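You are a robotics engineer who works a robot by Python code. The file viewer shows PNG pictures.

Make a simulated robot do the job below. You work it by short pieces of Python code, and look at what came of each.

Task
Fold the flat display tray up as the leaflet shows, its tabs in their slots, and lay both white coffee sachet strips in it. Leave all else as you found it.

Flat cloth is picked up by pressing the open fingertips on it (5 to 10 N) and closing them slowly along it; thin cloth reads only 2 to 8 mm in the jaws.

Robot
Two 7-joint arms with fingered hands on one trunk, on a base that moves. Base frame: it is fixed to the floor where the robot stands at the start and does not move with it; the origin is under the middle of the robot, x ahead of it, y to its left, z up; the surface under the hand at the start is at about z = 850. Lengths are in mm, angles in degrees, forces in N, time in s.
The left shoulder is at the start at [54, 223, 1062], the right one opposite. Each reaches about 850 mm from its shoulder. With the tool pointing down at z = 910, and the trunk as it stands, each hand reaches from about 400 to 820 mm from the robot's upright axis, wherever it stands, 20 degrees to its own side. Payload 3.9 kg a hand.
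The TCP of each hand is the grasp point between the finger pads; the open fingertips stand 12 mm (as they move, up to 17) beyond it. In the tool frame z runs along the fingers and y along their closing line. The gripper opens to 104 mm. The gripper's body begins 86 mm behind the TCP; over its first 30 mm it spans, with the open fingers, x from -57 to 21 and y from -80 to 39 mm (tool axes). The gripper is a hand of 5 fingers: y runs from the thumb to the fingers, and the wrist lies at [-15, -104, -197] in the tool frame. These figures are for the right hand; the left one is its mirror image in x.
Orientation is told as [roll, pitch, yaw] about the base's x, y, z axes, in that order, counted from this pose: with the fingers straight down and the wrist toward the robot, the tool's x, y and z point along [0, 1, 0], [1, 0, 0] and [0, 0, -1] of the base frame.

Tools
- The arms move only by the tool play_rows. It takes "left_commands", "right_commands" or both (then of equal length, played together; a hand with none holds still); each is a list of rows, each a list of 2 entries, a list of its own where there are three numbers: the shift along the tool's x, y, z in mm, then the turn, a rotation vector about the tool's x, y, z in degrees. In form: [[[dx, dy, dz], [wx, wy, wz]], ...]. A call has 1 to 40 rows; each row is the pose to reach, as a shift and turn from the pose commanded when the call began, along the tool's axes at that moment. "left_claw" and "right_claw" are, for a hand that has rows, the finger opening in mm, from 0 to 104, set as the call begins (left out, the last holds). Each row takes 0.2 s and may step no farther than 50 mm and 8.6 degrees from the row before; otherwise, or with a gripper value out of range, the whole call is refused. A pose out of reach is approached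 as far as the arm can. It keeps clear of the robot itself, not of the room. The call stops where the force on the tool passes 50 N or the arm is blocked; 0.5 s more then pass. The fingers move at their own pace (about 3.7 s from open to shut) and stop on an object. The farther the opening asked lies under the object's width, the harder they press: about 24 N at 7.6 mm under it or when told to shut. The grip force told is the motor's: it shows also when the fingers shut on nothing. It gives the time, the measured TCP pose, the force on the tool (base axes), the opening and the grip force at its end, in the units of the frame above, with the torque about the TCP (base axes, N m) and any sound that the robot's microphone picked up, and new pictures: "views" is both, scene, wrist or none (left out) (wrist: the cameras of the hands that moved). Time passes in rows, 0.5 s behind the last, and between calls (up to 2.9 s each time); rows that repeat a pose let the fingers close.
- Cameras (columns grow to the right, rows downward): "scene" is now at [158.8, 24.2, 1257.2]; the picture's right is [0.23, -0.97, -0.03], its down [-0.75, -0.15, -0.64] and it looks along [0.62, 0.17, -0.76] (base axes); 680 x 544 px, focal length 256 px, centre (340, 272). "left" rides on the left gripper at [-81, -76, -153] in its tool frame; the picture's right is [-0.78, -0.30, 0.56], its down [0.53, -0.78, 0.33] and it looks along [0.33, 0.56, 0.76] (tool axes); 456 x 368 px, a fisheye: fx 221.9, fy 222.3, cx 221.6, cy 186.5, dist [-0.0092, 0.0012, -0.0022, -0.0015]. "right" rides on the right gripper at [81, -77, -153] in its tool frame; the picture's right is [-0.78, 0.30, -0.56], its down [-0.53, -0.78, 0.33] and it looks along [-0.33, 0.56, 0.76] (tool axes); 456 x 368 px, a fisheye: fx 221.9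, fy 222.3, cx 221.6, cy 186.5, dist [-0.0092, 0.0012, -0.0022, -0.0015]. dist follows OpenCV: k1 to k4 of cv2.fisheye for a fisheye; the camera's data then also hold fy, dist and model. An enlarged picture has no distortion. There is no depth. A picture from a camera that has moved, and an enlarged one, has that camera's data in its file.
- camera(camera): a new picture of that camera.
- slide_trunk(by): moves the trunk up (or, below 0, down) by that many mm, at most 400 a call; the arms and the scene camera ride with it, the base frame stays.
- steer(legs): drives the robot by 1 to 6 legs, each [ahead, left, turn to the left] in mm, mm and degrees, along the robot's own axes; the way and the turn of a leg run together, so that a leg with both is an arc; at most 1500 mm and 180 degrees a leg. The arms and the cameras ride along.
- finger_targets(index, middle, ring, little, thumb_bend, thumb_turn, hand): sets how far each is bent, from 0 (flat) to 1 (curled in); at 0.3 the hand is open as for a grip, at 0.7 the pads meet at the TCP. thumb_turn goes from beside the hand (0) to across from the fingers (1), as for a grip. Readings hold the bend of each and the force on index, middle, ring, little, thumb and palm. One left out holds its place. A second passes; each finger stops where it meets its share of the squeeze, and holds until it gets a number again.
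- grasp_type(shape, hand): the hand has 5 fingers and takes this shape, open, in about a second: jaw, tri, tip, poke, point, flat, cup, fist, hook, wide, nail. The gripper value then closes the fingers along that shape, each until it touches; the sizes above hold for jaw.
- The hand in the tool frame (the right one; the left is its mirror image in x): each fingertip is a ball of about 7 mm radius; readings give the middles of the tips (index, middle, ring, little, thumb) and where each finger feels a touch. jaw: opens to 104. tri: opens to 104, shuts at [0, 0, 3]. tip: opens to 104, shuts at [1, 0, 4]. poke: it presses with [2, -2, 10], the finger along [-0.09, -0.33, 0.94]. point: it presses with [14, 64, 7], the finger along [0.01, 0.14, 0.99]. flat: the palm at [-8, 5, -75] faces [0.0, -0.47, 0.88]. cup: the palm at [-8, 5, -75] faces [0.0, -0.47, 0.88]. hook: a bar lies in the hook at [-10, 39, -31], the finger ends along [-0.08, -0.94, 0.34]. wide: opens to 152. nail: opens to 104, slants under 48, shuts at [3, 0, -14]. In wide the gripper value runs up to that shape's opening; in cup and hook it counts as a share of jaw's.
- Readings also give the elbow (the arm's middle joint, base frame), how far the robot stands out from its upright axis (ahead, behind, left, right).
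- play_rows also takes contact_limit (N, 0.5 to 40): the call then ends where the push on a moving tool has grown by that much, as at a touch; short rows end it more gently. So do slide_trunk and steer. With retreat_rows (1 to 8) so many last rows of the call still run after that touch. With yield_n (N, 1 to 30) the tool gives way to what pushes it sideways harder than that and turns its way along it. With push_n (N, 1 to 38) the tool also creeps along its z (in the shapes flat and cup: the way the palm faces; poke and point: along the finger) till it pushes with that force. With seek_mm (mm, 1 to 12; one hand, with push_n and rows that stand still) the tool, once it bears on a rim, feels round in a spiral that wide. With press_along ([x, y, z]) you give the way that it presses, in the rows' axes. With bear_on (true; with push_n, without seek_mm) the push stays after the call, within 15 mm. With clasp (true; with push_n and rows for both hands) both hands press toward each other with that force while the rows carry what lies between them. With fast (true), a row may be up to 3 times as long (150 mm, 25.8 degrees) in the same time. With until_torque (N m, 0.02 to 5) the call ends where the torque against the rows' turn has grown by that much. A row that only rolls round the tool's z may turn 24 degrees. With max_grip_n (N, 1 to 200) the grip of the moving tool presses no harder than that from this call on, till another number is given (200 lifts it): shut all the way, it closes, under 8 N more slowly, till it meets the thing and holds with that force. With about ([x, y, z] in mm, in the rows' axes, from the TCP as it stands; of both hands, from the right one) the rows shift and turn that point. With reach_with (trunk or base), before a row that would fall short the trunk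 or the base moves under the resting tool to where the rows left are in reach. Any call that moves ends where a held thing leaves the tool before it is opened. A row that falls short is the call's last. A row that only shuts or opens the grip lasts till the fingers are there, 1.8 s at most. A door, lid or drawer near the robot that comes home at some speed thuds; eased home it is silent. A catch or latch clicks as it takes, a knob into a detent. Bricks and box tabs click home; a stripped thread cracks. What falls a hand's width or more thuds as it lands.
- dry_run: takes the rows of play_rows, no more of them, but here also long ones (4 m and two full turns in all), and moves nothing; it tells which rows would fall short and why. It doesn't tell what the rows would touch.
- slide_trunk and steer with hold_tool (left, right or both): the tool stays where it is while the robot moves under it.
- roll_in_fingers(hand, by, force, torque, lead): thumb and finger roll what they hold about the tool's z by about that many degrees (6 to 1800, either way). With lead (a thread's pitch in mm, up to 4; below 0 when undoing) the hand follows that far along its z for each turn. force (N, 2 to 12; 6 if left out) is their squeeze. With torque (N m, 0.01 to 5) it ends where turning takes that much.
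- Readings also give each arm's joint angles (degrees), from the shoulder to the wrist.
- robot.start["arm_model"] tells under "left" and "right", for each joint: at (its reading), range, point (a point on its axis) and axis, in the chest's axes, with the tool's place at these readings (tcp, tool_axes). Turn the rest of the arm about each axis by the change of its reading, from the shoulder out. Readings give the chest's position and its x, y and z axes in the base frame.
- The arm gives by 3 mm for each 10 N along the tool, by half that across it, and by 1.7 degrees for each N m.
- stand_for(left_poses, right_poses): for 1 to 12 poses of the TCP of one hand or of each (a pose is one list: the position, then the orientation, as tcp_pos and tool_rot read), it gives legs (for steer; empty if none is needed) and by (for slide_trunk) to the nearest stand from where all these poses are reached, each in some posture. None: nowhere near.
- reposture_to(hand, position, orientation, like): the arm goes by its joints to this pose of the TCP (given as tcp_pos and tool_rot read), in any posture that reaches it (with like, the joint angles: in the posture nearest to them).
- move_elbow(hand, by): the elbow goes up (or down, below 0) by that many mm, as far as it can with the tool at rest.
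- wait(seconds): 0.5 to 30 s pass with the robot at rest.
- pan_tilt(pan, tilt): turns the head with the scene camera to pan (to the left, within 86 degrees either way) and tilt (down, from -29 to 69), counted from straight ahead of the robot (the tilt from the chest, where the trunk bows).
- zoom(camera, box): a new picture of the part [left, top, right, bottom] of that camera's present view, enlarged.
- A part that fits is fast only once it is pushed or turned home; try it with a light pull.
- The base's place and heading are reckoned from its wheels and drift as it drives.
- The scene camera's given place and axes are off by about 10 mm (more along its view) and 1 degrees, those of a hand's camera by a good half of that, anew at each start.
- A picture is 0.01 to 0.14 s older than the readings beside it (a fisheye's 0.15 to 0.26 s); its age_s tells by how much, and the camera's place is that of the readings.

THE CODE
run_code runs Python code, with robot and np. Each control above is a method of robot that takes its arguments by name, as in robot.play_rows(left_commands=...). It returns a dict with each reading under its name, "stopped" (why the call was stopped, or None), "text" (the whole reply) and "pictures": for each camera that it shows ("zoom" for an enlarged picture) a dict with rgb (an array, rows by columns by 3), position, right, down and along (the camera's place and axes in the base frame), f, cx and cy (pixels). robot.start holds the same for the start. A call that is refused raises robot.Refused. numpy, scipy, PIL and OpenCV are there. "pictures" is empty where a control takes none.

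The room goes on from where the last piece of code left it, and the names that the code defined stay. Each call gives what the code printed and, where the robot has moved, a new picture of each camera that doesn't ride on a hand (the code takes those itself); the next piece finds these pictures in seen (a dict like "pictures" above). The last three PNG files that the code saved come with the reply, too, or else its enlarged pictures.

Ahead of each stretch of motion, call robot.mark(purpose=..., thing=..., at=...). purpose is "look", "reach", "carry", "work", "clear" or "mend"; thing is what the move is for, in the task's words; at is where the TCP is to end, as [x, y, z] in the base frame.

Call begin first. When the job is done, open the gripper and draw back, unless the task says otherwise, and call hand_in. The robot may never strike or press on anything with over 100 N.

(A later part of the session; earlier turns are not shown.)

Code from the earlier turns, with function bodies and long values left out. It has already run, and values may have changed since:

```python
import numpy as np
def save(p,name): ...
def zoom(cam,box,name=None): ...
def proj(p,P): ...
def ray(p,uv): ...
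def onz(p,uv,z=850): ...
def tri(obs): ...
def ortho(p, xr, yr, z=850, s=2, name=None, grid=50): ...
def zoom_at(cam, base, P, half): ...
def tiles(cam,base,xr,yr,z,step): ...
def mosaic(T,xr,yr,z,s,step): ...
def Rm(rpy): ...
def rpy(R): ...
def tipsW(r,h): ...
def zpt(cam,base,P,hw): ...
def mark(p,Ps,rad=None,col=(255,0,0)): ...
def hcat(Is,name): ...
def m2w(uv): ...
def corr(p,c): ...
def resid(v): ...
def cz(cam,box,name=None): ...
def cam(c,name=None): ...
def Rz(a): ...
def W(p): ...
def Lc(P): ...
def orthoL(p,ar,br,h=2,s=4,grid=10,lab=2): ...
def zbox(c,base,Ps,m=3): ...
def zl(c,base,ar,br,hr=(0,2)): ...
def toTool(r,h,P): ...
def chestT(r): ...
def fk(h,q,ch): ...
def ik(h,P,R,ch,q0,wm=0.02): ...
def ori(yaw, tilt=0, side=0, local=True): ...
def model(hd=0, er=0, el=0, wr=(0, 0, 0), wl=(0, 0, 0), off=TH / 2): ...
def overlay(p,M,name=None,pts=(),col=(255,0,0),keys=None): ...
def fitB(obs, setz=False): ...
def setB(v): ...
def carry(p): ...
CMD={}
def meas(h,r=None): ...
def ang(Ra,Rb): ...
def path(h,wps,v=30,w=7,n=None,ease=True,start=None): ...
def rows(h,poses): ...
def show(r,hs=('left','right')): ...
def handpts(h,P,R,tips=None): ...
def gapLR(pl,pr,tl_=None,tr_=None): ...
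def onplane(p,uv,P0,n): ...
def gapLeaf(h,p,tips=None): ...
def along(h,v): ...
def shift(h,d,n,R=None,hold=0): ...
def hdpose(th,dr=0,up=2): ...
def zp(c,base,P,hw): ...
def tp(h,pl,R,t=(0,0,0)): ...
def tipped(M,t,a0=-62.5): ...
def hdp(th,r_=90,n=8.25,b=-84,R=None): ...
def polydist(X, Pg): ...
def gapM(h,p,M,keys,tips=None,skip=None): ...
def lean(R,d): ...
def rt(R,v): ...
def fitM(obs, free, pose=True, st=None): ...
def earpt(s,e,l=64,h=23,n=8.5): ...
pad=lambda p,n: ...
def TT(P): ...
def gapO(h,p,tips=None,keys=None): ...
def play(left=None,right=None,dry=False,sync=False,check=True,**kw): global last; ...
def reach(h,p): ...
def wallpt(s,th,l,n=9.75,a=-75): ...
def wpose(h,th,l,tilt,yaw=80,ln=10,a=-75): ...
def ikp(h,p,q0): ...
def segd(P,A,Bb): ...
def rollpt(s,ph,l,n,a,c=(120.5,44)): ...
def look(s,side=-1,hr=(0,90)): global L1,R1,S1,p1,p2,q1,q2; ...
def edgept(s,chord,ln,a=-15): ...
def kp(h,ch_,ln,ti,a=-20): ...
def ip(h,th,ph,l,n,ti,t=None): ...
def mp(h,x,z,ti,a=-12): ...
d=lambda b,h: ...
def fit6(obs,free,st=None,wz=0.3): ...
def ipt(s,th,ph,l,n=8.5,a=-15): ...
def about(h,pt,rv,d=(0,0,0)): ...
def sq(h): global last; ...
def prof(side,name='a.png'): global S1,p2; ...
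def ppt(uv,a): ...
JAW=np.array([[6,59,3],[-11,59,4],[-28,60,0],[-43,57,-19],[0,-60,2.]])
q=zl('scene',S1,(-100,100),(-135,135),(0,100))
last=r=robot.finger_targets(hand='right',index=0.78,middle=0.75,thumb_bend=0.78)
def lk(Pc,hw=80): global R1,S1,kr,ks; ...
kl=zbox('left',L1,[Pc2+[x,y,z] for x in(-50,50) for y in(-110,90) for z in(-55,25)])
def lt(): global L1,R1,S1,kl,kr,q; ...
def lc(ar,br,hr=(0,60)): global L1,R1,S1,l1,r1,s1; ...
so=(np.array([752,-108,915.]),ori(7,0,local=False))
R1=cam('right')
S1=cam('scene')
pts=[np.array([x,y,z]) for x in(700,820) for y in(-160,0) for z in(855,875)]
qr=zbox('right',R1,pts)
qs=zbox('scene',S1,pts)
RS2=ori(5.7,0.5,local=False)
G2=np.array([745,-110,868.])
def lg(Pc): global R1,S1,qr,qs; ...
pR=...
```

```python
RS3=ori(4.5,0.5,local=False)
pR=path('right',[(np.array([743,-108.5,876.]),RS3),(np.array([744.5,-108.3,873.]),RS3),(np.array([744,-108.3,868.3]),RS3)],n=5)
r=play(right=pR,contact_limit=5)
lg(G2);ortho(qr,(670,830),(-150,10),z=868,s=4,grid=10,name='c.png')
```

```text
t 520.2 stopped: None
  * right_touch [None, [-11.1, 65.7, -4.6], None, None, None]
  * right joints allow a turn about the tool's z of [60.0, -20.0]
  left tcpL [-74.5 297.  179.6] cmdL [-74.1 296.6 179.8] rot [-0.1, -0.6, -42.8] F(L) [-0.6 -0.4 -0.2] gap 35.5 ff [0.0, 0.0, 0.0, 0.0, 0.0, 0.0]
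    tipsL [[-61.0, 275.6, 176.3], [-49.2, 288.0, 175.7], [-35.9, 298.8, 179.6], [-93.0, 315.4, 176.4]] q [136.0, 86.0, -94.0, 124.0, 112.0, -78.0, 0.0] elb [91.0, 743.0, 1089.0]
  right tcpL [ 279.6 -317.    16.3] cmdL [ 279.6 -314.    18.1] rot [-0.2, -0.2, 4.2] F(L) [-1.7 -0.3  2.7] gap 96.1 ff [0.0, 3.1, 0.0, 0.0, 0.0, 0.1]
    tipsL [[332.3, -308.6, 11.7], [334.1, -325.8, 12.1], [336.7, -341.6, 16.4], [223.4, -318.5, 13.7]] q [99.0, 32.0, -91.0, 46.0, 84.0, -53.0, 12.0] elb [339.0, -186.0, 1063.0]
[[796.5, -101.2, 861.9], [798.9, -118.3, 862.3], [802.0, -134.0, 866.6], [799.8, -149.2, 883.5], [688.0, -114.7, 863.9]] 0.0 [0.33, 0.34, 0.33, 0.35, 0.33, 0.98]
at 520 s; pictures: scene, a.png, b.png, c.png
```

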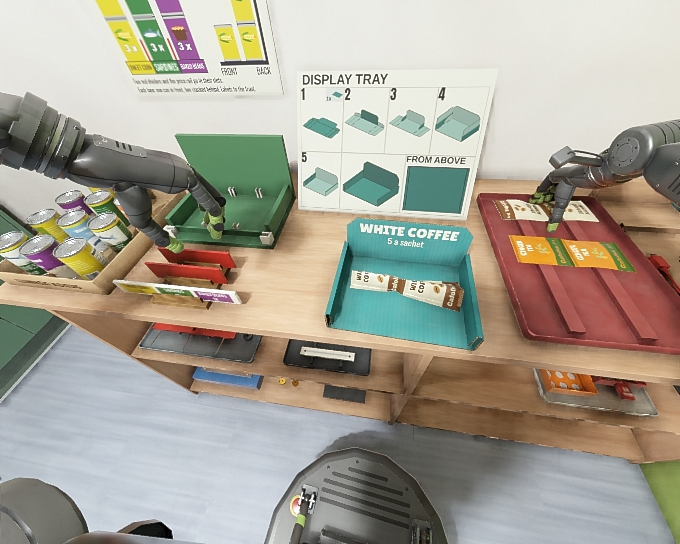

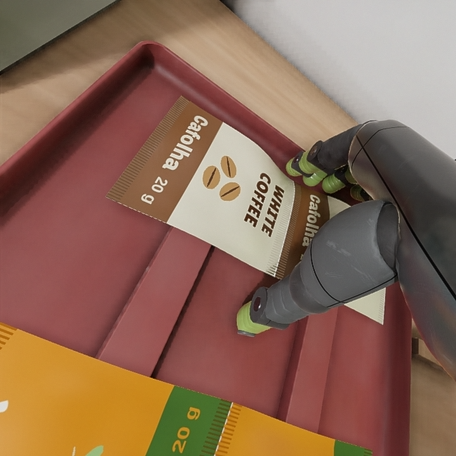

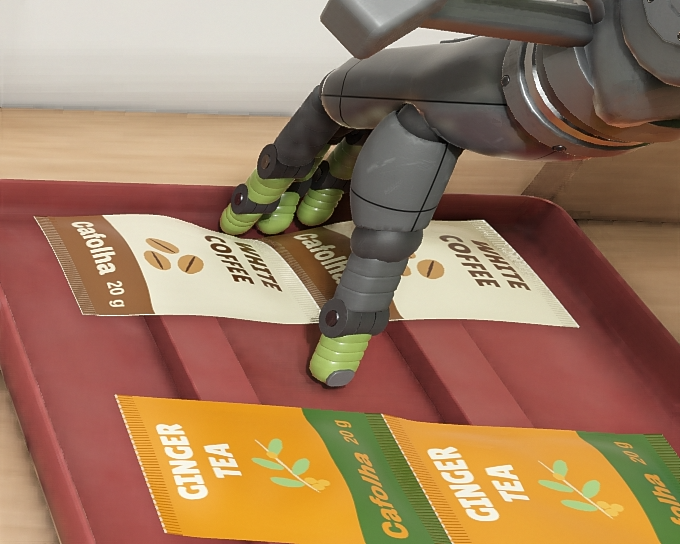

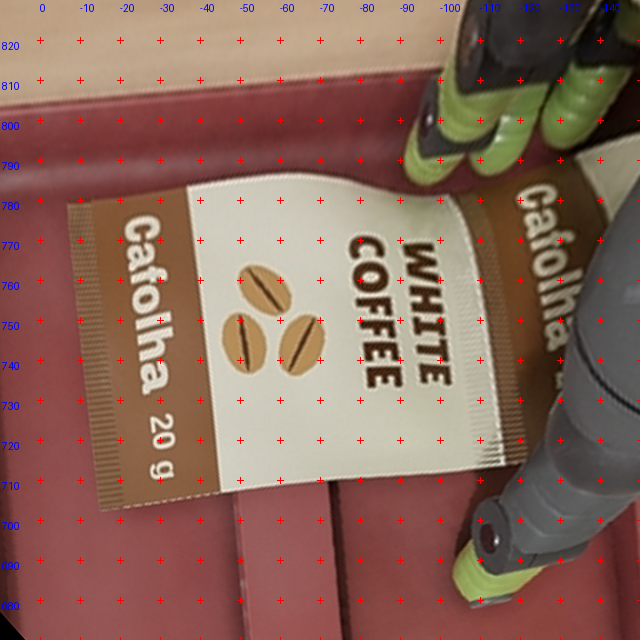

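```python
P0,R0h=CMD['right']
r=play(right=path('right',[(P0+[-2,0,1],R0h)],n=3,ease=False)+[(P0+[-2,0,1],R0h)]*2,right_claw=70)
lg(G2);ortho(qr,(670,830),(-150,10),z=868,s=4,grid=10,name='c.png')
```

```text
t 522.2 stopped: None
  * left_mean force [-0.08, -0.07, 0.08]
  * right_mean force [0.05, 0.23, 0.3]
  * right joints allow a turn about the tool's z of [60.0, -30.0]
  left tcpL [-74.4 297.  179.7] cmdL [-74.1 296.6 179.8] rot [-0.1, -0.6, -42.8] F(L) [ 0.1 -0.4  0.4] gap 35.5 ff [0.1, 0.0, 0.0, 0.0, 0.0, 0.1]
    tipsL [[-60.9, 275.5, 176.4], [-49.1, 288.0, 175.8], [-35.8, 298.7, 179.7], [-92.9, 315.4, 176.5]] q [136.0, 86.0, -94.0, 124.0, 112.0, -78.0, 0.0] elb [91.0, 743.0, 1089.0]
  right tcpL [ 277.9 -315.6   17. ] cmdL [ 277.6 -313.9   19.1] rot [-0.3, 0.1, 4.2] F(L) [ 0.1 -0.2 -0.8] gap 37.5 ff [0.0, 0.0, 0.0, 0.1, 0.0, 0.0]
    tipsL [[302.9, -309.4, 13.0], [303.6, -325.7, 13.2], [301.0, -343.0, 16.2], [252.4, -315.5, 15.0]] q [100.0, 32.0, -91.0, 47.0, 83.0, -54.0, 12.0] elb [340.0, -185.0, 1068.0]
[[767.1, -103.0, 863.2], [768.4, -119.2, 863.4], [766.4, -136.6, 866.4], [768.8, -151.1, 879.2], [716.9, -110.8, 865.2]] 0.6 [0.56, 0.56, 0.59, 0.59, 0.55, 1.0]
at 522 s; pictures: scene, a.png, b.png, c.png
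```

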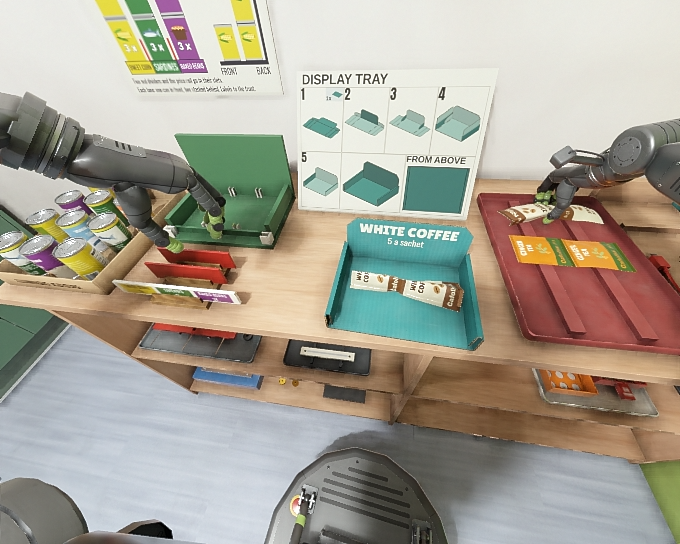

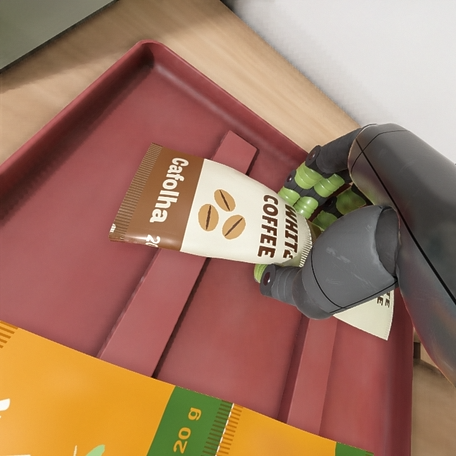

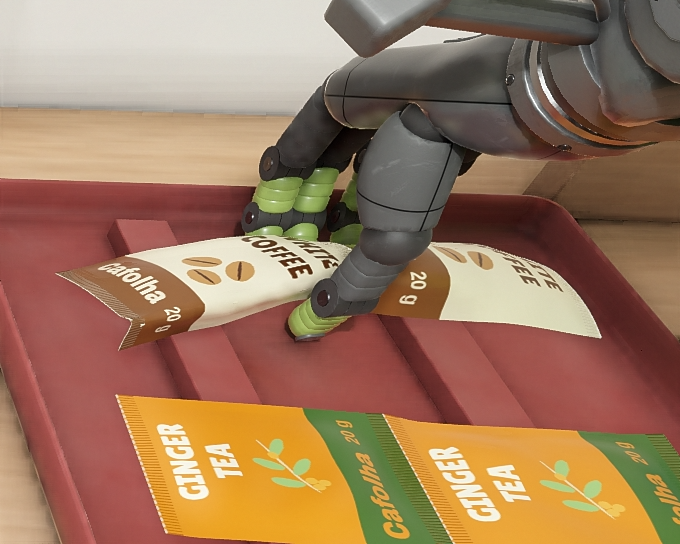

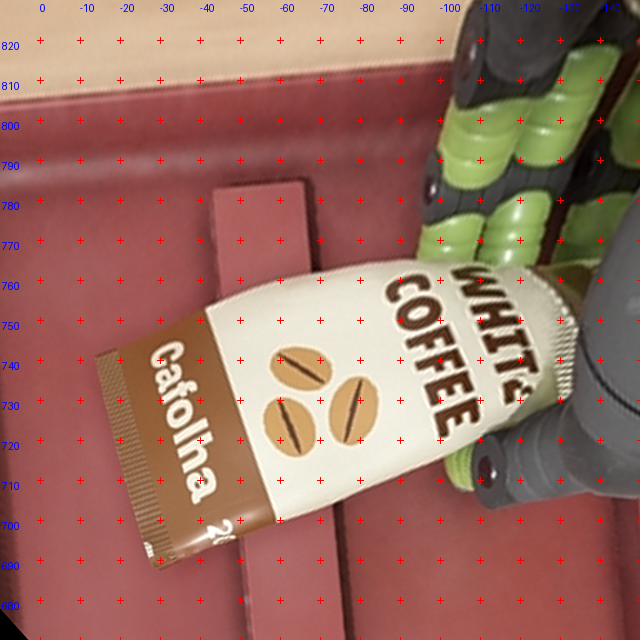

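```python
robot.mark(purpose='carry',thing='white coffee sachet strip (far)',at=W((-42,5,16)).round().tolist())
P0,R0h=CMD['right']
r=play(right=path('right',[(P0+[-4,0,48],R0h)],n=9),right_claw=41)
G3=G2+[-4,0,40];lg(G3)
L1=cam('left');ql=zbox('left',L1,[G3+[x,y,z] for x in(-55,65) for y in(-110,105) for z in(-45,35)]);overlay(ql,{},'c.png')
```

```text
t 524.5 stopped: None
  * right joints allow a turn about the tool's z of [70.0, -30.0]
  left tcpL [-74.4 297.  179.6] cmdL [-74.1 296.6 179.8] rot [-0.1, -0.6, -42.8] F(L) [0.6 0.4 0.5] gap 35.5 ff [0.0, 0.0, 0.1, 0.0, 0.1, 0.0]
    tipsL [[-60.9, 275.5, 176.3], [-49.1, 288.0, 175.7], [-35.8, 298.7, 179.6], [-92.9, 315.4, 176.4]] q [136.0, 86.0, -94.0, 124.0, 112.0, -78.0, 0.0] elb [91.0, 743.0, 1089.0]
  right tcpL [ 273.5 -315.3   65.6] cmdL [ 273.6 -313.8   67.1] rot [-0.3, 0.1, 4.2] F(L) [ 0.3 -0.5  0.3] gap 40.5 ff [0.0, 0.1, 0.0, 0.1, 0.0, 0.0]
    tipsL [[301.5, -308.1, 61.2], [301.0, -324.6, 61.4], [302.9, -341.1, 65.5], [245.1, -316.6, 63.0]] q [104.0, 33.0, -89.0, 47.0, 83.0, -59.0, 12.0] elb [340.0, -190.0, 1087.0]
[[765.7, -101.7, 911.4], [765.8, -118.2, 911.6], [768.2, -134.7, 915.7], [770.6, -150.4, 928.0], [709.6, -112.1, 913.2]] 0.1 [0.54, 0.54, 0.54, 0.55, 0.54, 1.0]
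at 524 s; pictures: scene, a.png, b.png, c.png
```

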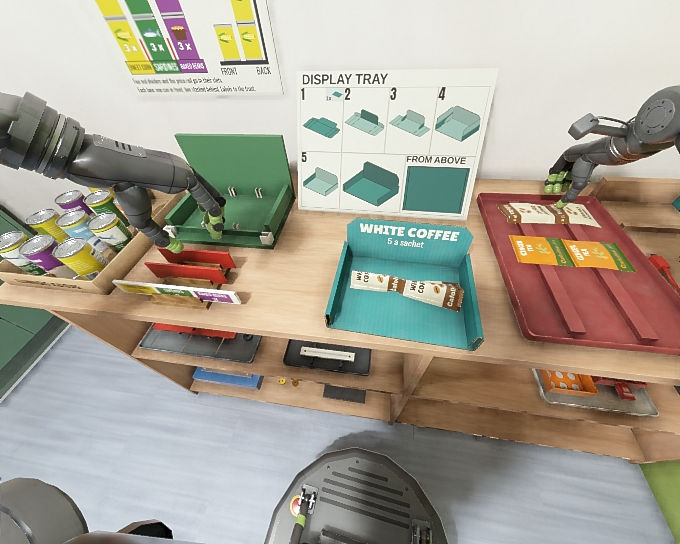

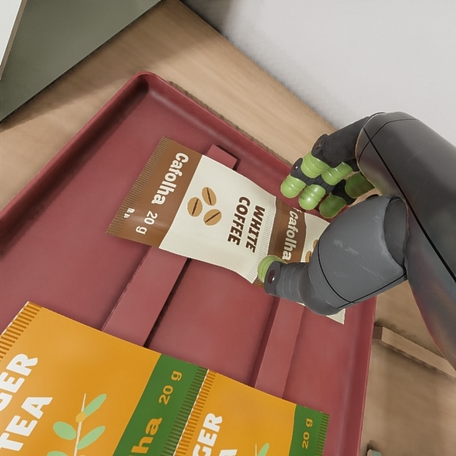

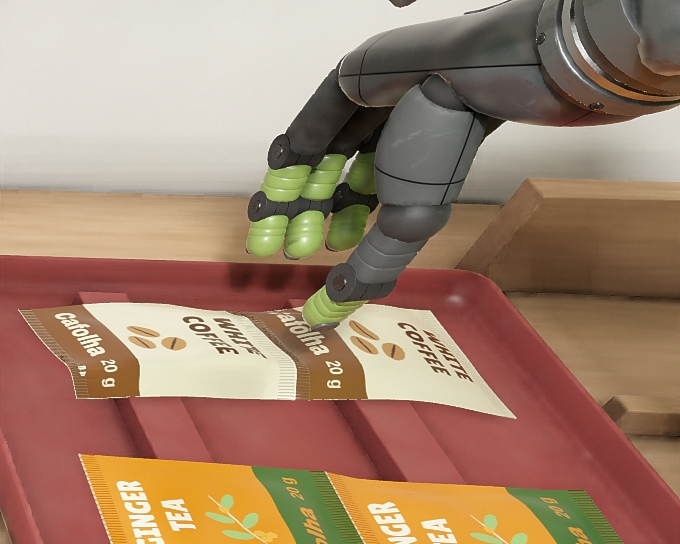

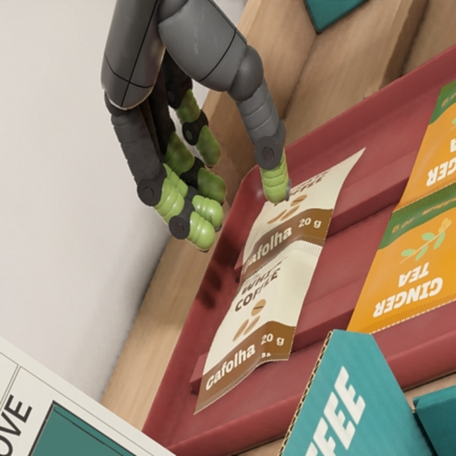

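```python
Pm=np.array([738,-108,868.]);pts=[Pm+[x,y,z] for x in(-45,50) for y in(-40,45) for z in(-10,10)]
z1=zbox('right',R1,pts);z2=zbox('scene',S1,pts);z3=zbox('left',L1,pts)
hcat([overlay(z1,{}),overlay(z2,{}),overlay(z3,{})],'a.png')
for n_,o in [('nearS',[(qr,(253,284)),(qs,(296,401)),(ql,(323,247))]),('farL',[(qr,(164,137)),(qs,(18,309)),(ql,(193,414))]),('nearL',[(qr,(107,233)),(qs,(75,399)),(ql,(288,360))]),('nearR',[(qr,(344,324)),(qs,(517,418)),(ql,(366,147))])]:
    X,res=tri(o);print(n_,X.round(1),np.round(res,1), tri(o[:2])[0].round(1))
ortho(qr,(670,830),(-150,10),z=866,s=4,grid=10,name='c.png')
```

```text
nearS [ 709.9 -128.4  861.3] [0.8 1.  1.5] [ 710.1 -127.8  862.4]
farL [766.2 -12.6 862. ] [1.1 0.6 1.6] [766.7 -12.3 862.7]
nearL [690.  -25.9 865.4] [1.5 0.6 1.7] [690.7 -25.6 865.8]
nearR [ 723.5 -230.6  853.3] [0.4 1.5 1.9] [ 723.3 -229.1  855.1]
at 524 s; pictures: a.png, c.png
```

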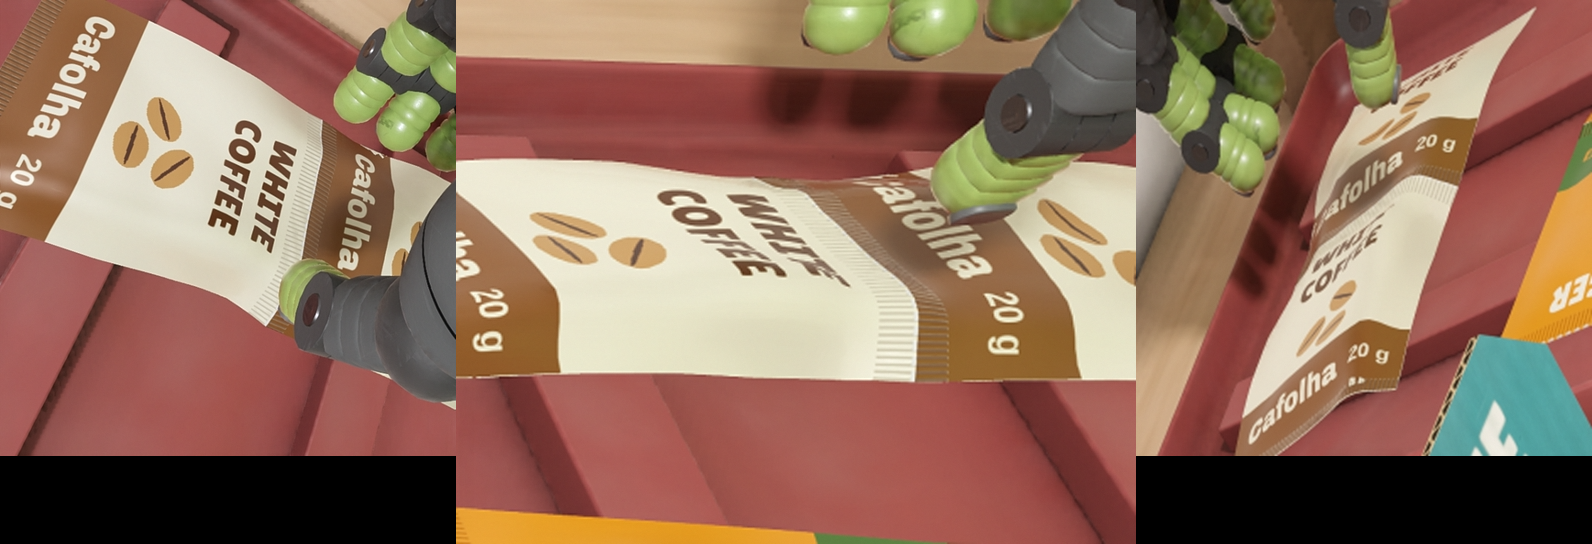

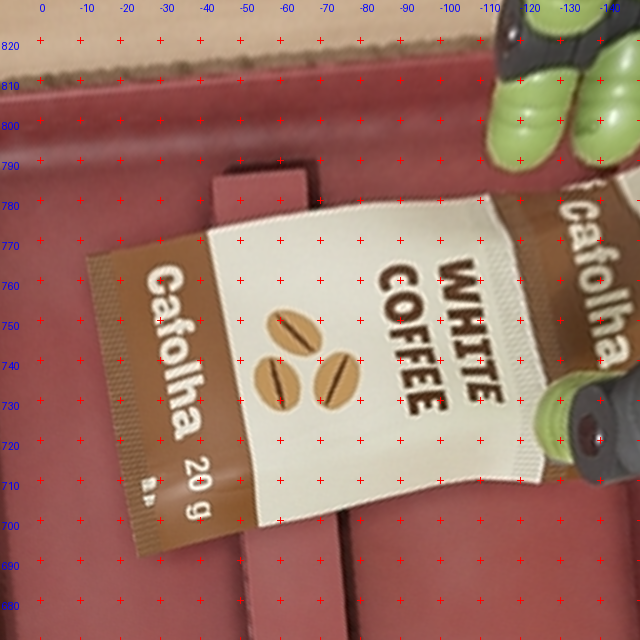

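```python
RS4=ori(7.7,1.2,local=False)
g=np.array([743.5,-110,867.6])
robot.mark(purpose='mend',thing='white coffee sachet strip (far)',at=g.round().tolist())
pR=path('right',[(g+[0,0,36],RS4)],n=6,ease=False);pR+=path('right',[(g,RS4)],n=7,start=pR[-1])
r=play(right=pR,right_claw=85,contact_limit=5,max_grip_n=10)
lg(G2);ortho(qr,(670,830),(-150,10),z=864,s=4,grid=10,name='c.png')
```

```text
t 527.7 stopped: None
  * right_touch [None, [-7.0, 49.4, 12.2], None, None, None]
  * right joints allow a turn about the tool's z of [70.0, -20.0]
  left tcpL [-74.5 296.9 179.7] cmdL [-74.1 296.6 179.8] rot [-0.1, -0.6, -42.8] F(L) [ 0.   0.4 -0.1] gap 35.5 ff [0.0, 0.1, 0.0, 0.1, 0.1, 0.0]
    tipsL [[-61.0, 275.5, 176.4], [-49.2, 287.9, 175.8], [-35.9, 298.7, 179.7], [-93.0, 315.3, 176.5]] q [136.0, 86.0, -94.0, 124.0, 112.0, -78.0, 0.0] elb [91.0, 743.0, 1089.0]
  right tcpL [ 280.3 -317.7   15. ] cmdL [ 279.  -315.6   17.4] rot [-0.4, -0.6, 7.2] F(L) [0.5 0.2 0.3] gap 83.7 ff [0.0, 0.7, 0.0, 0.0, 0.0, 0.0]
    tipsL [[329.9, -307.2, 11.8], [330.4, -323.8, 11.7], [332.3, -339.8, 15.8], [231.0, -321.7, 11.7]] q [99.0, 33.0, -90.0, 46.0, 85.0, -53.0, 7.0] elb [337.0, -188.0, 1063.0]
[[794.1, -99.9, 862.0], [795.1, -116.5, 861.9], [797.6, -132.3, 866.0], [800.1, -148.7, 881.7], [695.7, -117.7, 861.9]] 0.0 [0.37, 0.38, 0.37, 0.38, 0.38, 0.98]
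at 528 s; pictures: scene, a.png, b.png, c.png
```

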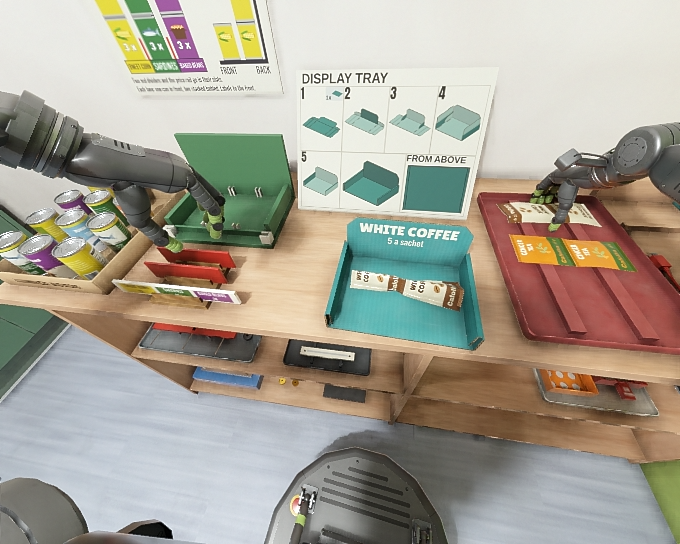

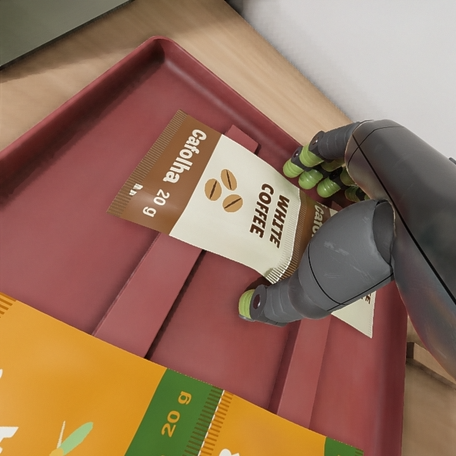

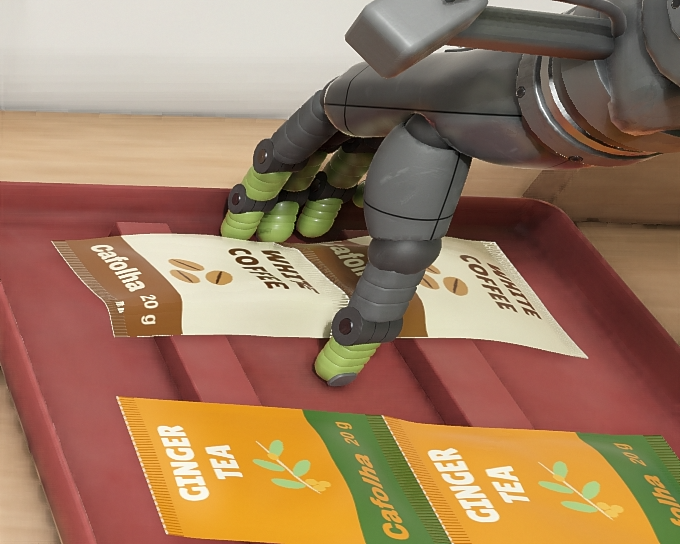

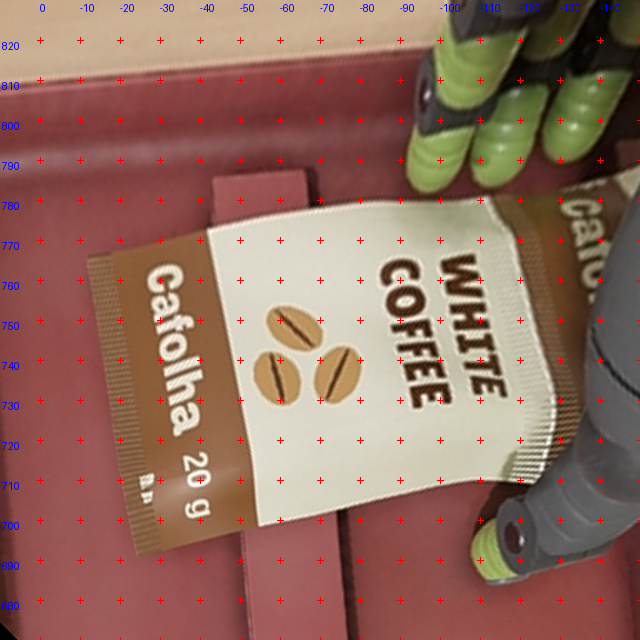

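```python
P0,R0h=CMD['right']
r=play(right=[(P0+[0,0,1.5],R0h),(P0+[0,0,1.7],R0h),(P0+[0,0,1.9],R0h),(P0+[0,0,1.7],R0h),(P0+[0,0,1.5],R0h)],right_claw=3)
bd=r['right_bend'];print(bd)
if max(bd[:3])-min(bd[:3])>0.06 or abs(bd[4]-bd[0])>0.1:
    last=r=robot.finger_targets(hand='right',index=0.7,middle=0.7,ring=0.7,thumb_bend=0.7);show(r,['right'])
    last=r=robot.wait(seconds=1.5);show(r,['right'])
else:
    r=play(right=[CMD['right']])
lg(G2);print(r['right_fingertips'])
L1=cam('left');ql=zbox('left',L1,[G2+[x,y,z] for x in(-55,65) for y in(-110,105) for z in(-15,45)]);overlay(ql,{},'c.png')
```

```text
t 529.2 stopped: None
  * right joints allow a turn about the tool's z of [70.0, -20.0]
  left tcpL [-74.4 296.9 179.7] cmdL [-74.1 296.6 179.8] rot [-0.1, -0.6, -42.8] F(L) [-1.   0.4 -0.8] gap 35.5 ff [0.0, 0.1, 0.0, 0.0, 0.1, 0.0]
    tipsL [[-60.9, 275.4, 176.4], [-49.1, 287.9, 175.8], [-35.8, 298.6, 179.7], [-92.9, 315.3, 176.5]] q [136.0, 86.0, -94.0, 124.0, 112.0, -78.0, 0.0] elb [92.0, 745.0, 1087.0]
  right tcpL [ 278.6 -317.2   16.8] cmdL [ 279.  -315.6   18.9] rot [-0.4, -0.6, 7.2] F(L) [-0.5 -1.1  0.6] gap 46.2 ff [0.0, 0.0, 0.0, 0.0, 0.0, 0.0]
    tipsL [[304.3, -308.2, 13.0], [308.5, -325.4, 12.9], [312.6, -341.7, 18.1], [246.1, -320.1, 13.4]] q [99.0, 33.0, -90.0, 46.0, 85.0, -53.0, 8.0] elb [340.0, -194.0, 1064.0]
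[0.55, 0.53, 0.52, 0.47, 0.51, 1.0]
t 530.3 stopped: None
  * left_mean force [0.04, 0.08, 0.25]
  * right_mean force [-0.12, -0.03, -0.05]
  * right joints allow a turn about the tool's z of [70.0, -20.0]
  left tcpL [-74.4 296.9 179.7] cmdL [-74.1 296.6 179.8] rot [-0.1, -0.6, -42.8] F(L) [ 1.4 -0.3 -0.7] gap 35.5 ff [0.0, 0.0, 0.0, 0.0, 0.1, 0.0]
    tipsL [[-60.9, 275.4, 176.4], [-49.1, 287.9, 175.8], [-35.8, 298.6, 179.7], [-92.9, 315.3, 176.5]] q [136.0, 86.0, -94.0, 124.0, 112.0, -78.0, 0.0] elb [92.0, 745.0, 1087.0]
  right tcpL [ 278.6 -317.1   16.7] cmdL [ 279.  -315.6   18.9] rot [-0.4, -0.6, 7.2] F(L) [ 0.5  0.3 -0.2] gap 13.6 ff [0.0, 0.1, 0.1, 0.1, 0.0, 0.1]
    tipsL [[288.3, -310.5, 12.8], [288.6, -326.7, 12.7], [293.3, -342.6, 17.7], [259.2, -318.2, 14.2]] q [99.0, 33.0, -90.0, 46.0, 85.0, -53.0, 8.0] elb [340.0, -194.0, 1064.0]
[[752.6, -104.6, 863.0], [753.5, -120.7, 862.9], [758.6, -136.4, 867.9], [791.1, -148.9, 879.9], [723.8, -113.2, 864.4]] 0.1 [0.67, 0.67, 0.66, 0.44, 0.61, 1.0]
[[5.7, 10.2, 4.0], [-10.4, 9.1, 4.2], [-26.7, 12.3, -0.7], [-43.2, 43.1, -12.2], [0.7, -19.4, 2.3]]
at 532 s; pictures: scene, a.png, b.png, c.png
```

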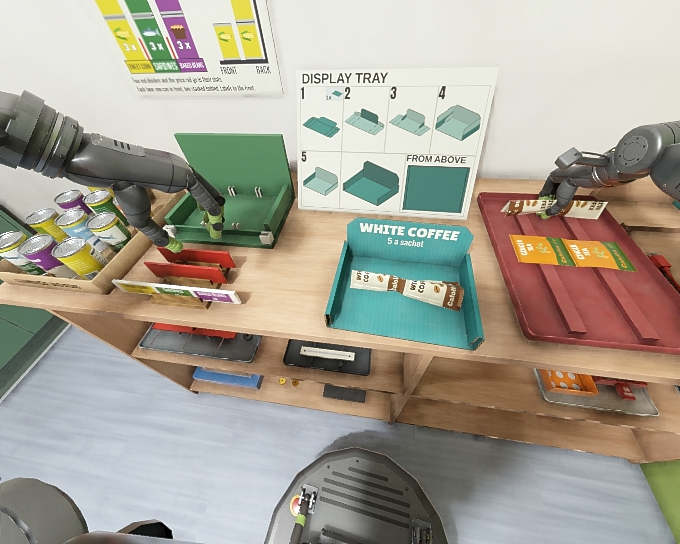

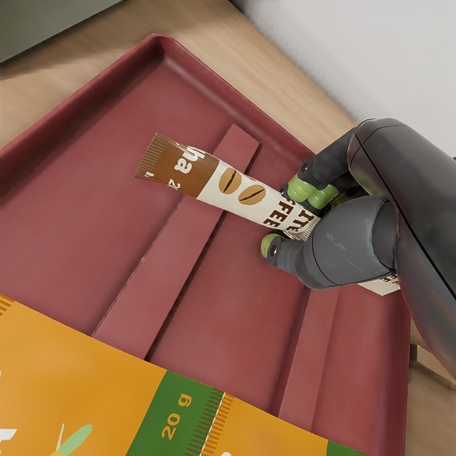

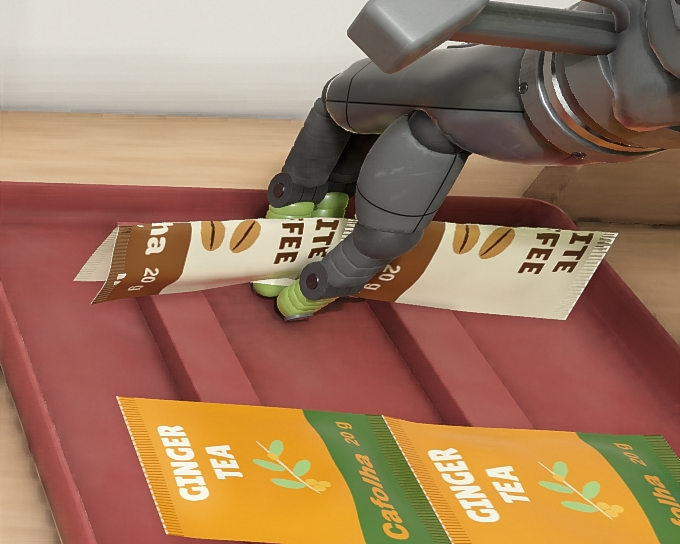

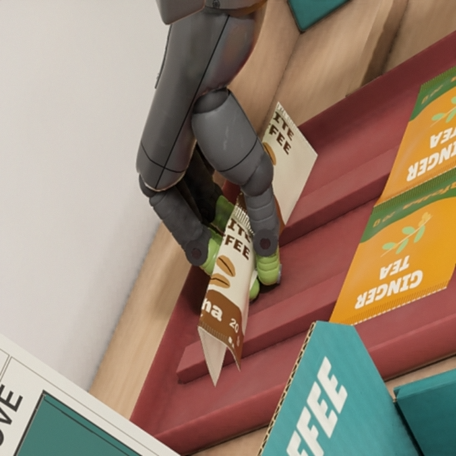

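```python
robot.mark(purpose='carry',thing='white coffee sachet strip (far)',at=W((-42,5,16)).round().tolist())
P0,R0h=CMD['right']
r=play(right=path('right',[(P0+[-4,0,50],R0h)],n=9))
G3=G2+[-4,0,45];lg(G3);print(r['right_fingertips'])
L1=cam('left');ql=zbox('left',L1,[G3+[x,y,z] for x in(-55,65) for y in(-110,105) for z in(-45,45)]);overlay(ql,{},'c.png')
```

```text
t 534.1 stopped: None
  * right joints allow a turn about the tool's z of [70.0, -20.0]
  left tcpL [-74.5 296.8 179.7] cmdL [-74.1 296.6 179.8] rot [-0.1, -0.6, -42.8] F(L) [ 0.2 -0.4 -0.9] gap 35.5 ff [0.0, 0.0, 0.0, 0.0, 0.0, 0.0]
    tipsL [[-61.0, 275.4, 176.4], [-49.2, 287.8, 175.8], [-35.9, 298.6, 179.7], [-93.0, 315.2, 176.5]] q [136.0, 86.0, -94.0, 124.0, 112.0, -78.0, 0.0] elb [92.0, 745.0, 1087.0]
  right tcpL [ 275.3 -318.7   67.6] cmdL [ 275.  -315.5   68.9] rot [-0.4, -0.6, 7.2] F(L) [ 0.5 -0.  -1. ] gap 0.6 ff [0.0, 0.1, 0.0, 0.1, 0.0, 0.0]
    tipsL [[280.2, -312.8, 63.5], [280.8, -329.2, 64.0], [277.6, -345.7, 67.9], [264.1, -319.1, 64.4]] q [103.0, 33.0, -88.0, 47.0, 85.0, -58.0, 8.0] elb [338.0, -191.0, 1089.0]
[[744.6, -107.1, 913.7], [745.8, -123.5, 914.2], [743.1, -140.1, 918.1], [787.9, -150.6, 930.8], [728.7, -113.9, 914.6]] 0.5 [0.7, 0.7, 0.72, 0.44, 0.68, 1.0]
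[[5.5, 5.4, 4.1], [-10.9, 4.5, 3.7], [-27.1, -0.2, -0.1], [-43.2, 43.1, -12.2], [0.7, -11.2, 3.1]]
at 534 s; pictures: scene, a.png, b.png, c.png
```

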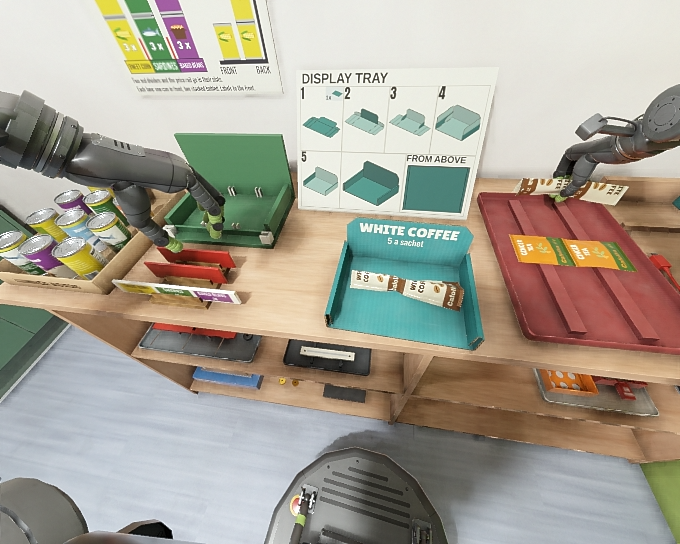

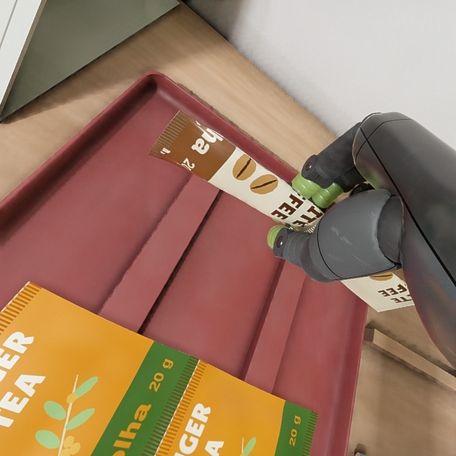

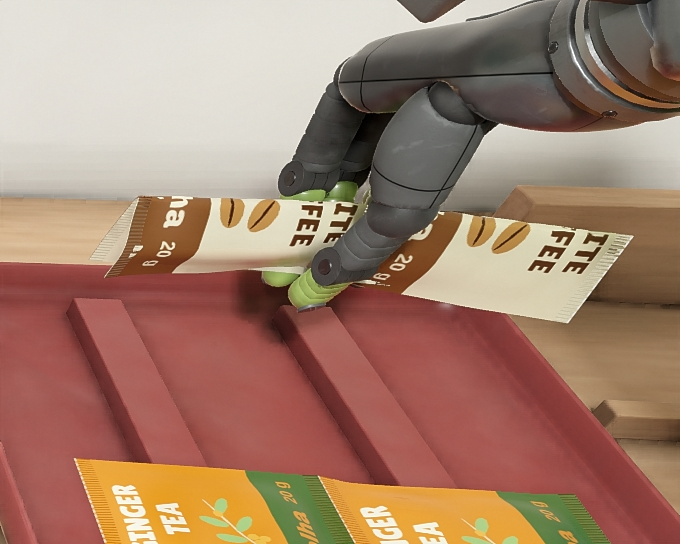

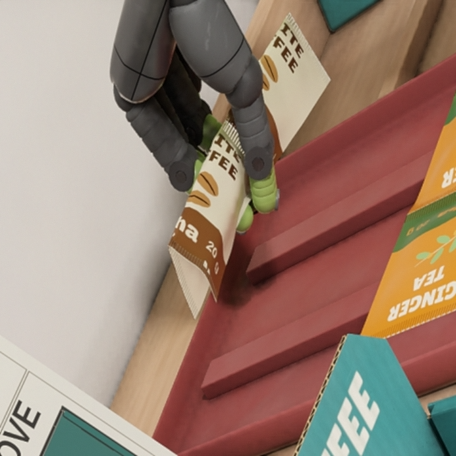

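```python
P,R=meas('right');E={}
for n_,o in [('Ln',[(qr,(149,153)),(qs,(104,277)),(ql,(217,303))]),('Lr',[(qr,(178,110)),(qs,(138,196)),(ql,(168,249))]),('Lf',[(qs,(88,260)),(ql,(196,321))]),('Rn',[(qs,(568,323)),(ql,(331,79))]),('Rr',[(qs,(633,235)),(ql,(291,12))])]:
    X,res=tri(o);E[n_]=R.T@(X-P);print(n_,X.round(1),np.round(res,1),E[n_].round(1))
RP=ori(-3,1)
pR=path('right',[(np.array([610,-112,936.]),ori(6,1,local=False)),(np.array([470,-55,938.]),ori(3,1,local=False)),(np.array([420,75,934.]),ori(0,1,local=False)),tp('right',(-36,-2,72),RP),tp('right',(-36,7,58),RP)],v=24)
print(len(pR),min(reach('right',p) for p in pR),min(round(gapLR(CMD['left'],p)) for p in pR))
r=play(right=pR)
lt()
```

```text
Ln [717.4 -21.9 918.5] [2.2 1.3 2.3] [ 93.4 -10.9  -1.5]
Lr [727.  -21.9 954.1] [1.6 1.5 2.1] [ 91.9  -0.9 -36.9]
Lf [735.6 -20.6 914.8] [1.6 1.6] [92.4  7.3  2.4]
Rn [ 733.3 -226.   902.6] [2.2 2.2] [-111.   -20.9   15.8]
Rr [ 741.8 -227.3  941.7] [2.8 2.8] [-113.6  -12.1  -23.2]
33 280 141
t 541.3 stopped: None
  * right joints allow a turn about the tool's z of [100.0, -250.0]
  left tcpL [-74.4 297.4 179.5] cmdL [-74.1 296.6 179.8] rot [-0.1, -0.6, -42.8] F(L) [ 0.2 -0.8  0.1] gap 35.5 ff [0.1, 0.0, 0.1, 0.0, 0.0, 0.0]
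    tipsL [[-60.9, 275.9, 176.2], [-49.0, 288.4, 175.6], [-35.8, 299.1, 179.5], [-92.9, 315.8, 176.3]] q [136.0, 86.0, -94.0, 124.0, 112.0, -78.0, 0.0] elb [93.0, 746.0, 1089.0]
  right tcpL [-33.9   7.6  58.1] cmdL [-34.5   6.2  58. ] rot [-0.4, -0.8, -1.3] F(L) [ 0.1 -0.5 -0.7] gap 0.6 ff [0.0, 0.0, 0.0, 0.1, 0.0, 0.1]
    tipsL [[-28.1, 13.3, 53.5], [-29.9, -3.6, 54.5], [-35.6, -19.5, 58.4], [-45.0, 8.9, 54.8]] q [112.0, 18.0, -94.0, 122.0, 64.0, -94.0, 106.0] elb [362.0, -108.0, 1138.0]
at 541 s; pictures: scene, a.png, b.png
```

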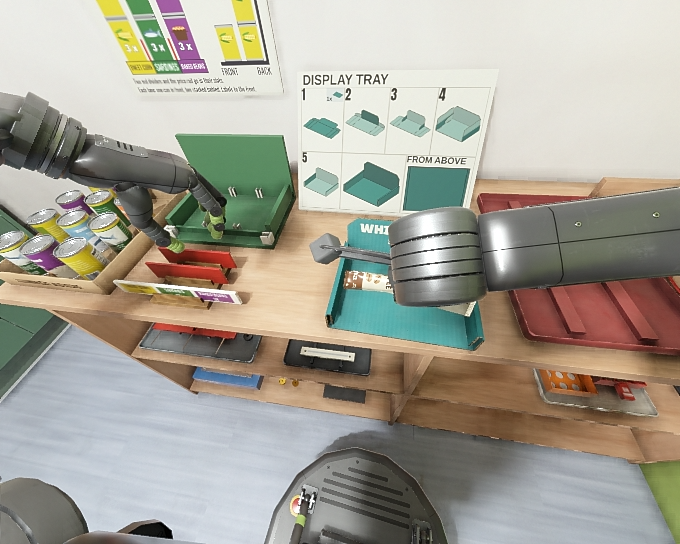

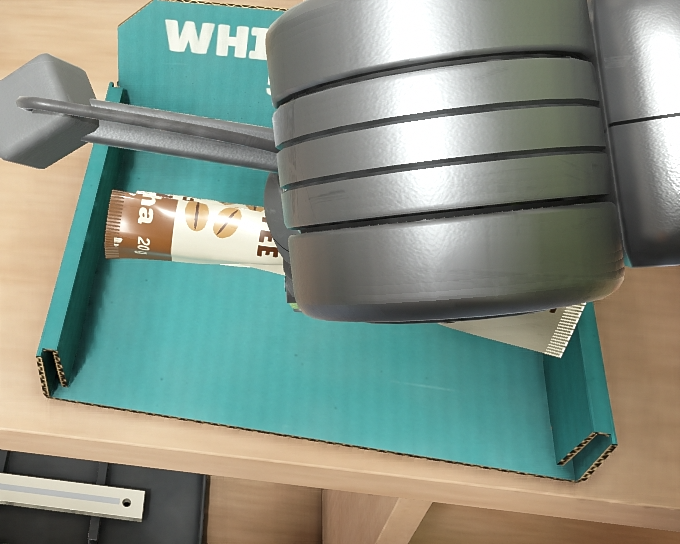

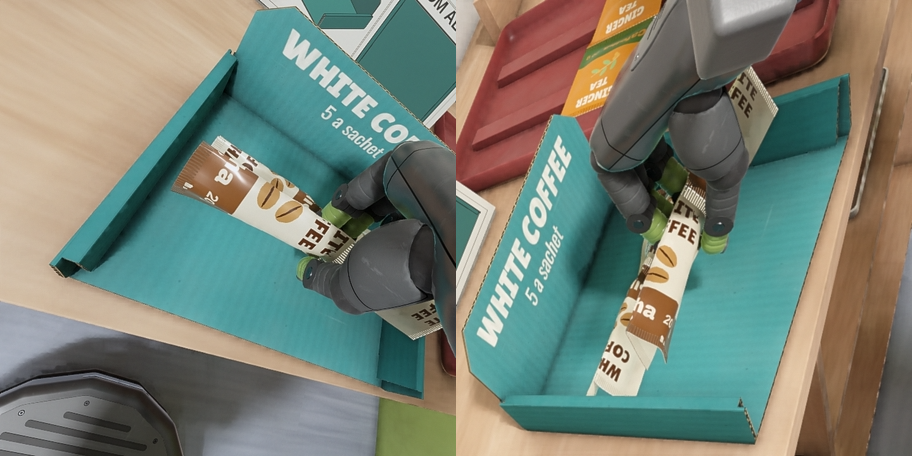

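```python
XL,res=tri([(q,(105,258)),(kr,(172,190)),(kl,(209,361))]);XR,res2=tri([(q,(559,358)),(kr,(415,343)),(kl,(323,110))])
XL=Lc(XL);XR=Lc(XR);print(XL.round(1),np.round(res,1),XR.round(1),np.round(res2,1))
db=float(np.clip(-(XL[1]+XR[1])/2+1,-8,8))
assert XR[1]+db>-109 and XL[1]+db<109
pl=tp('right',(-31,7+db,15),RP)
r=play(right=path('right',[tp('right',(-34,7+db,45),RP),pl],n=7),contact_limit=5)
if not r['stopped']:
    robot.mark(purpose='clear',thing='white coffee sachet strip (far)',at=(pl[0]+[0,0,60]).round().tolist())
    r=play(right=[CMD['right']],right_claw=66)
lt()
```

```text
[-42.4 100.1  58.5] [1.  0.6 0.7] [ -58.2 -101.4   49.2] [0.  2.1 2.1]
t 543.6 stopped: None
  * right_touch [None, None, None, None, [2.9, -14.9, 12.5]]
  * right joints allow a turn about the tool's z of [80.0, -250.0]
  left tcpL [-74.6 297.3 179.8] cmdL [-74.1 296.6 179.8] rot [-0.1, -0.6, -42.8] F(L) [0.2 0.7 0. ] gap 35.5 ff [0.1, 0.0, 0.0, 0.0, 0.0, 0.0]
    tipsL [[-61.1, 275.9, 176.5], [-49.2, 288.4, 175.9], [-36.0, 299.1, 179.8], [-93.1, 315.7, 176.6]] q [136.0, 86.0, -94.0, 124.0, 112.0, -78.0, 0.0] elb [92.0, 745.0, 1088.0]
  right tcpL [-27.    8.3  16.1] cmdL [-29.5   7.9  15. ] rot [-0.3, -0.8, -1.5] F(L) [-0.8  0.4  1. ] gap 0.6 ff [0.0, 0.0, 0.0, 0.0, 1.0, 0.1]
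    tipsL [[-21.4, 13.9, 11.7], [-23.1, -2.9, 12.5], [-28.9, -18.8, 16.3], [-39.3, 8.7, 12.3]] q [108.0, 17.0, -99.0, 121.0, 59.0, -91.0, 108.0] elb [369.0, -105.0, 1112.0]
t 545.3 stopped: None
  * left_mean force [0.0, -0.13, -0.16]
  * right_mean force [-0.4, -0.11, 1.39]
  * right_touch [None, None, None, None, [4.2, -46.0, 10.8]]
  * right joints allow a turn about the tool's z of [80.0, -250.0]
  left tcpL [-74.5 297.4 179.6] cmdL [-74.1 296.6 179.8] rot [-0.1, -0.6, -42.8] F(L) [ 0.3 -0.5  0.7] gap 35.5 ff [0.0, 0.0, 0.0, 0.0, 0.0, 0.1]
    tipsL [[-61.0, 276.0, 176.3], [-49.1, 288.4, 175.7], [-35.9, 299.2, 179.6], [-93.0, 315.8, 176.4]] q [136.0, 86.0, -94.0, 123.0, 112.0, -78.0, 0.0] elb [92.0, 745.0, 1088.0]
  right tcpL [-27.5   8.6  13.7] cmdL [-29.5   7.9  15. ] rot [-0.5, -0.7, -1.4] F(L) [-0.8  0.1  0.4] gap 66.0 ff [0.1, 0.0, 0.0, 0.0, 0.9, 0.1]
    tipsL [[12.9, 11.8, 9.9], [12.0, -4.3, 10.3], [11.2, -21.5, 14.7], [-68.3, 10.6, 9.6]] q [108.0, 17.0, -99.0, 121.0, 58.0, -91.0, 108.0] elb [369.0, -105.0, 1112.0]
at 545 s; pictures: scene, a.png, b.png
```

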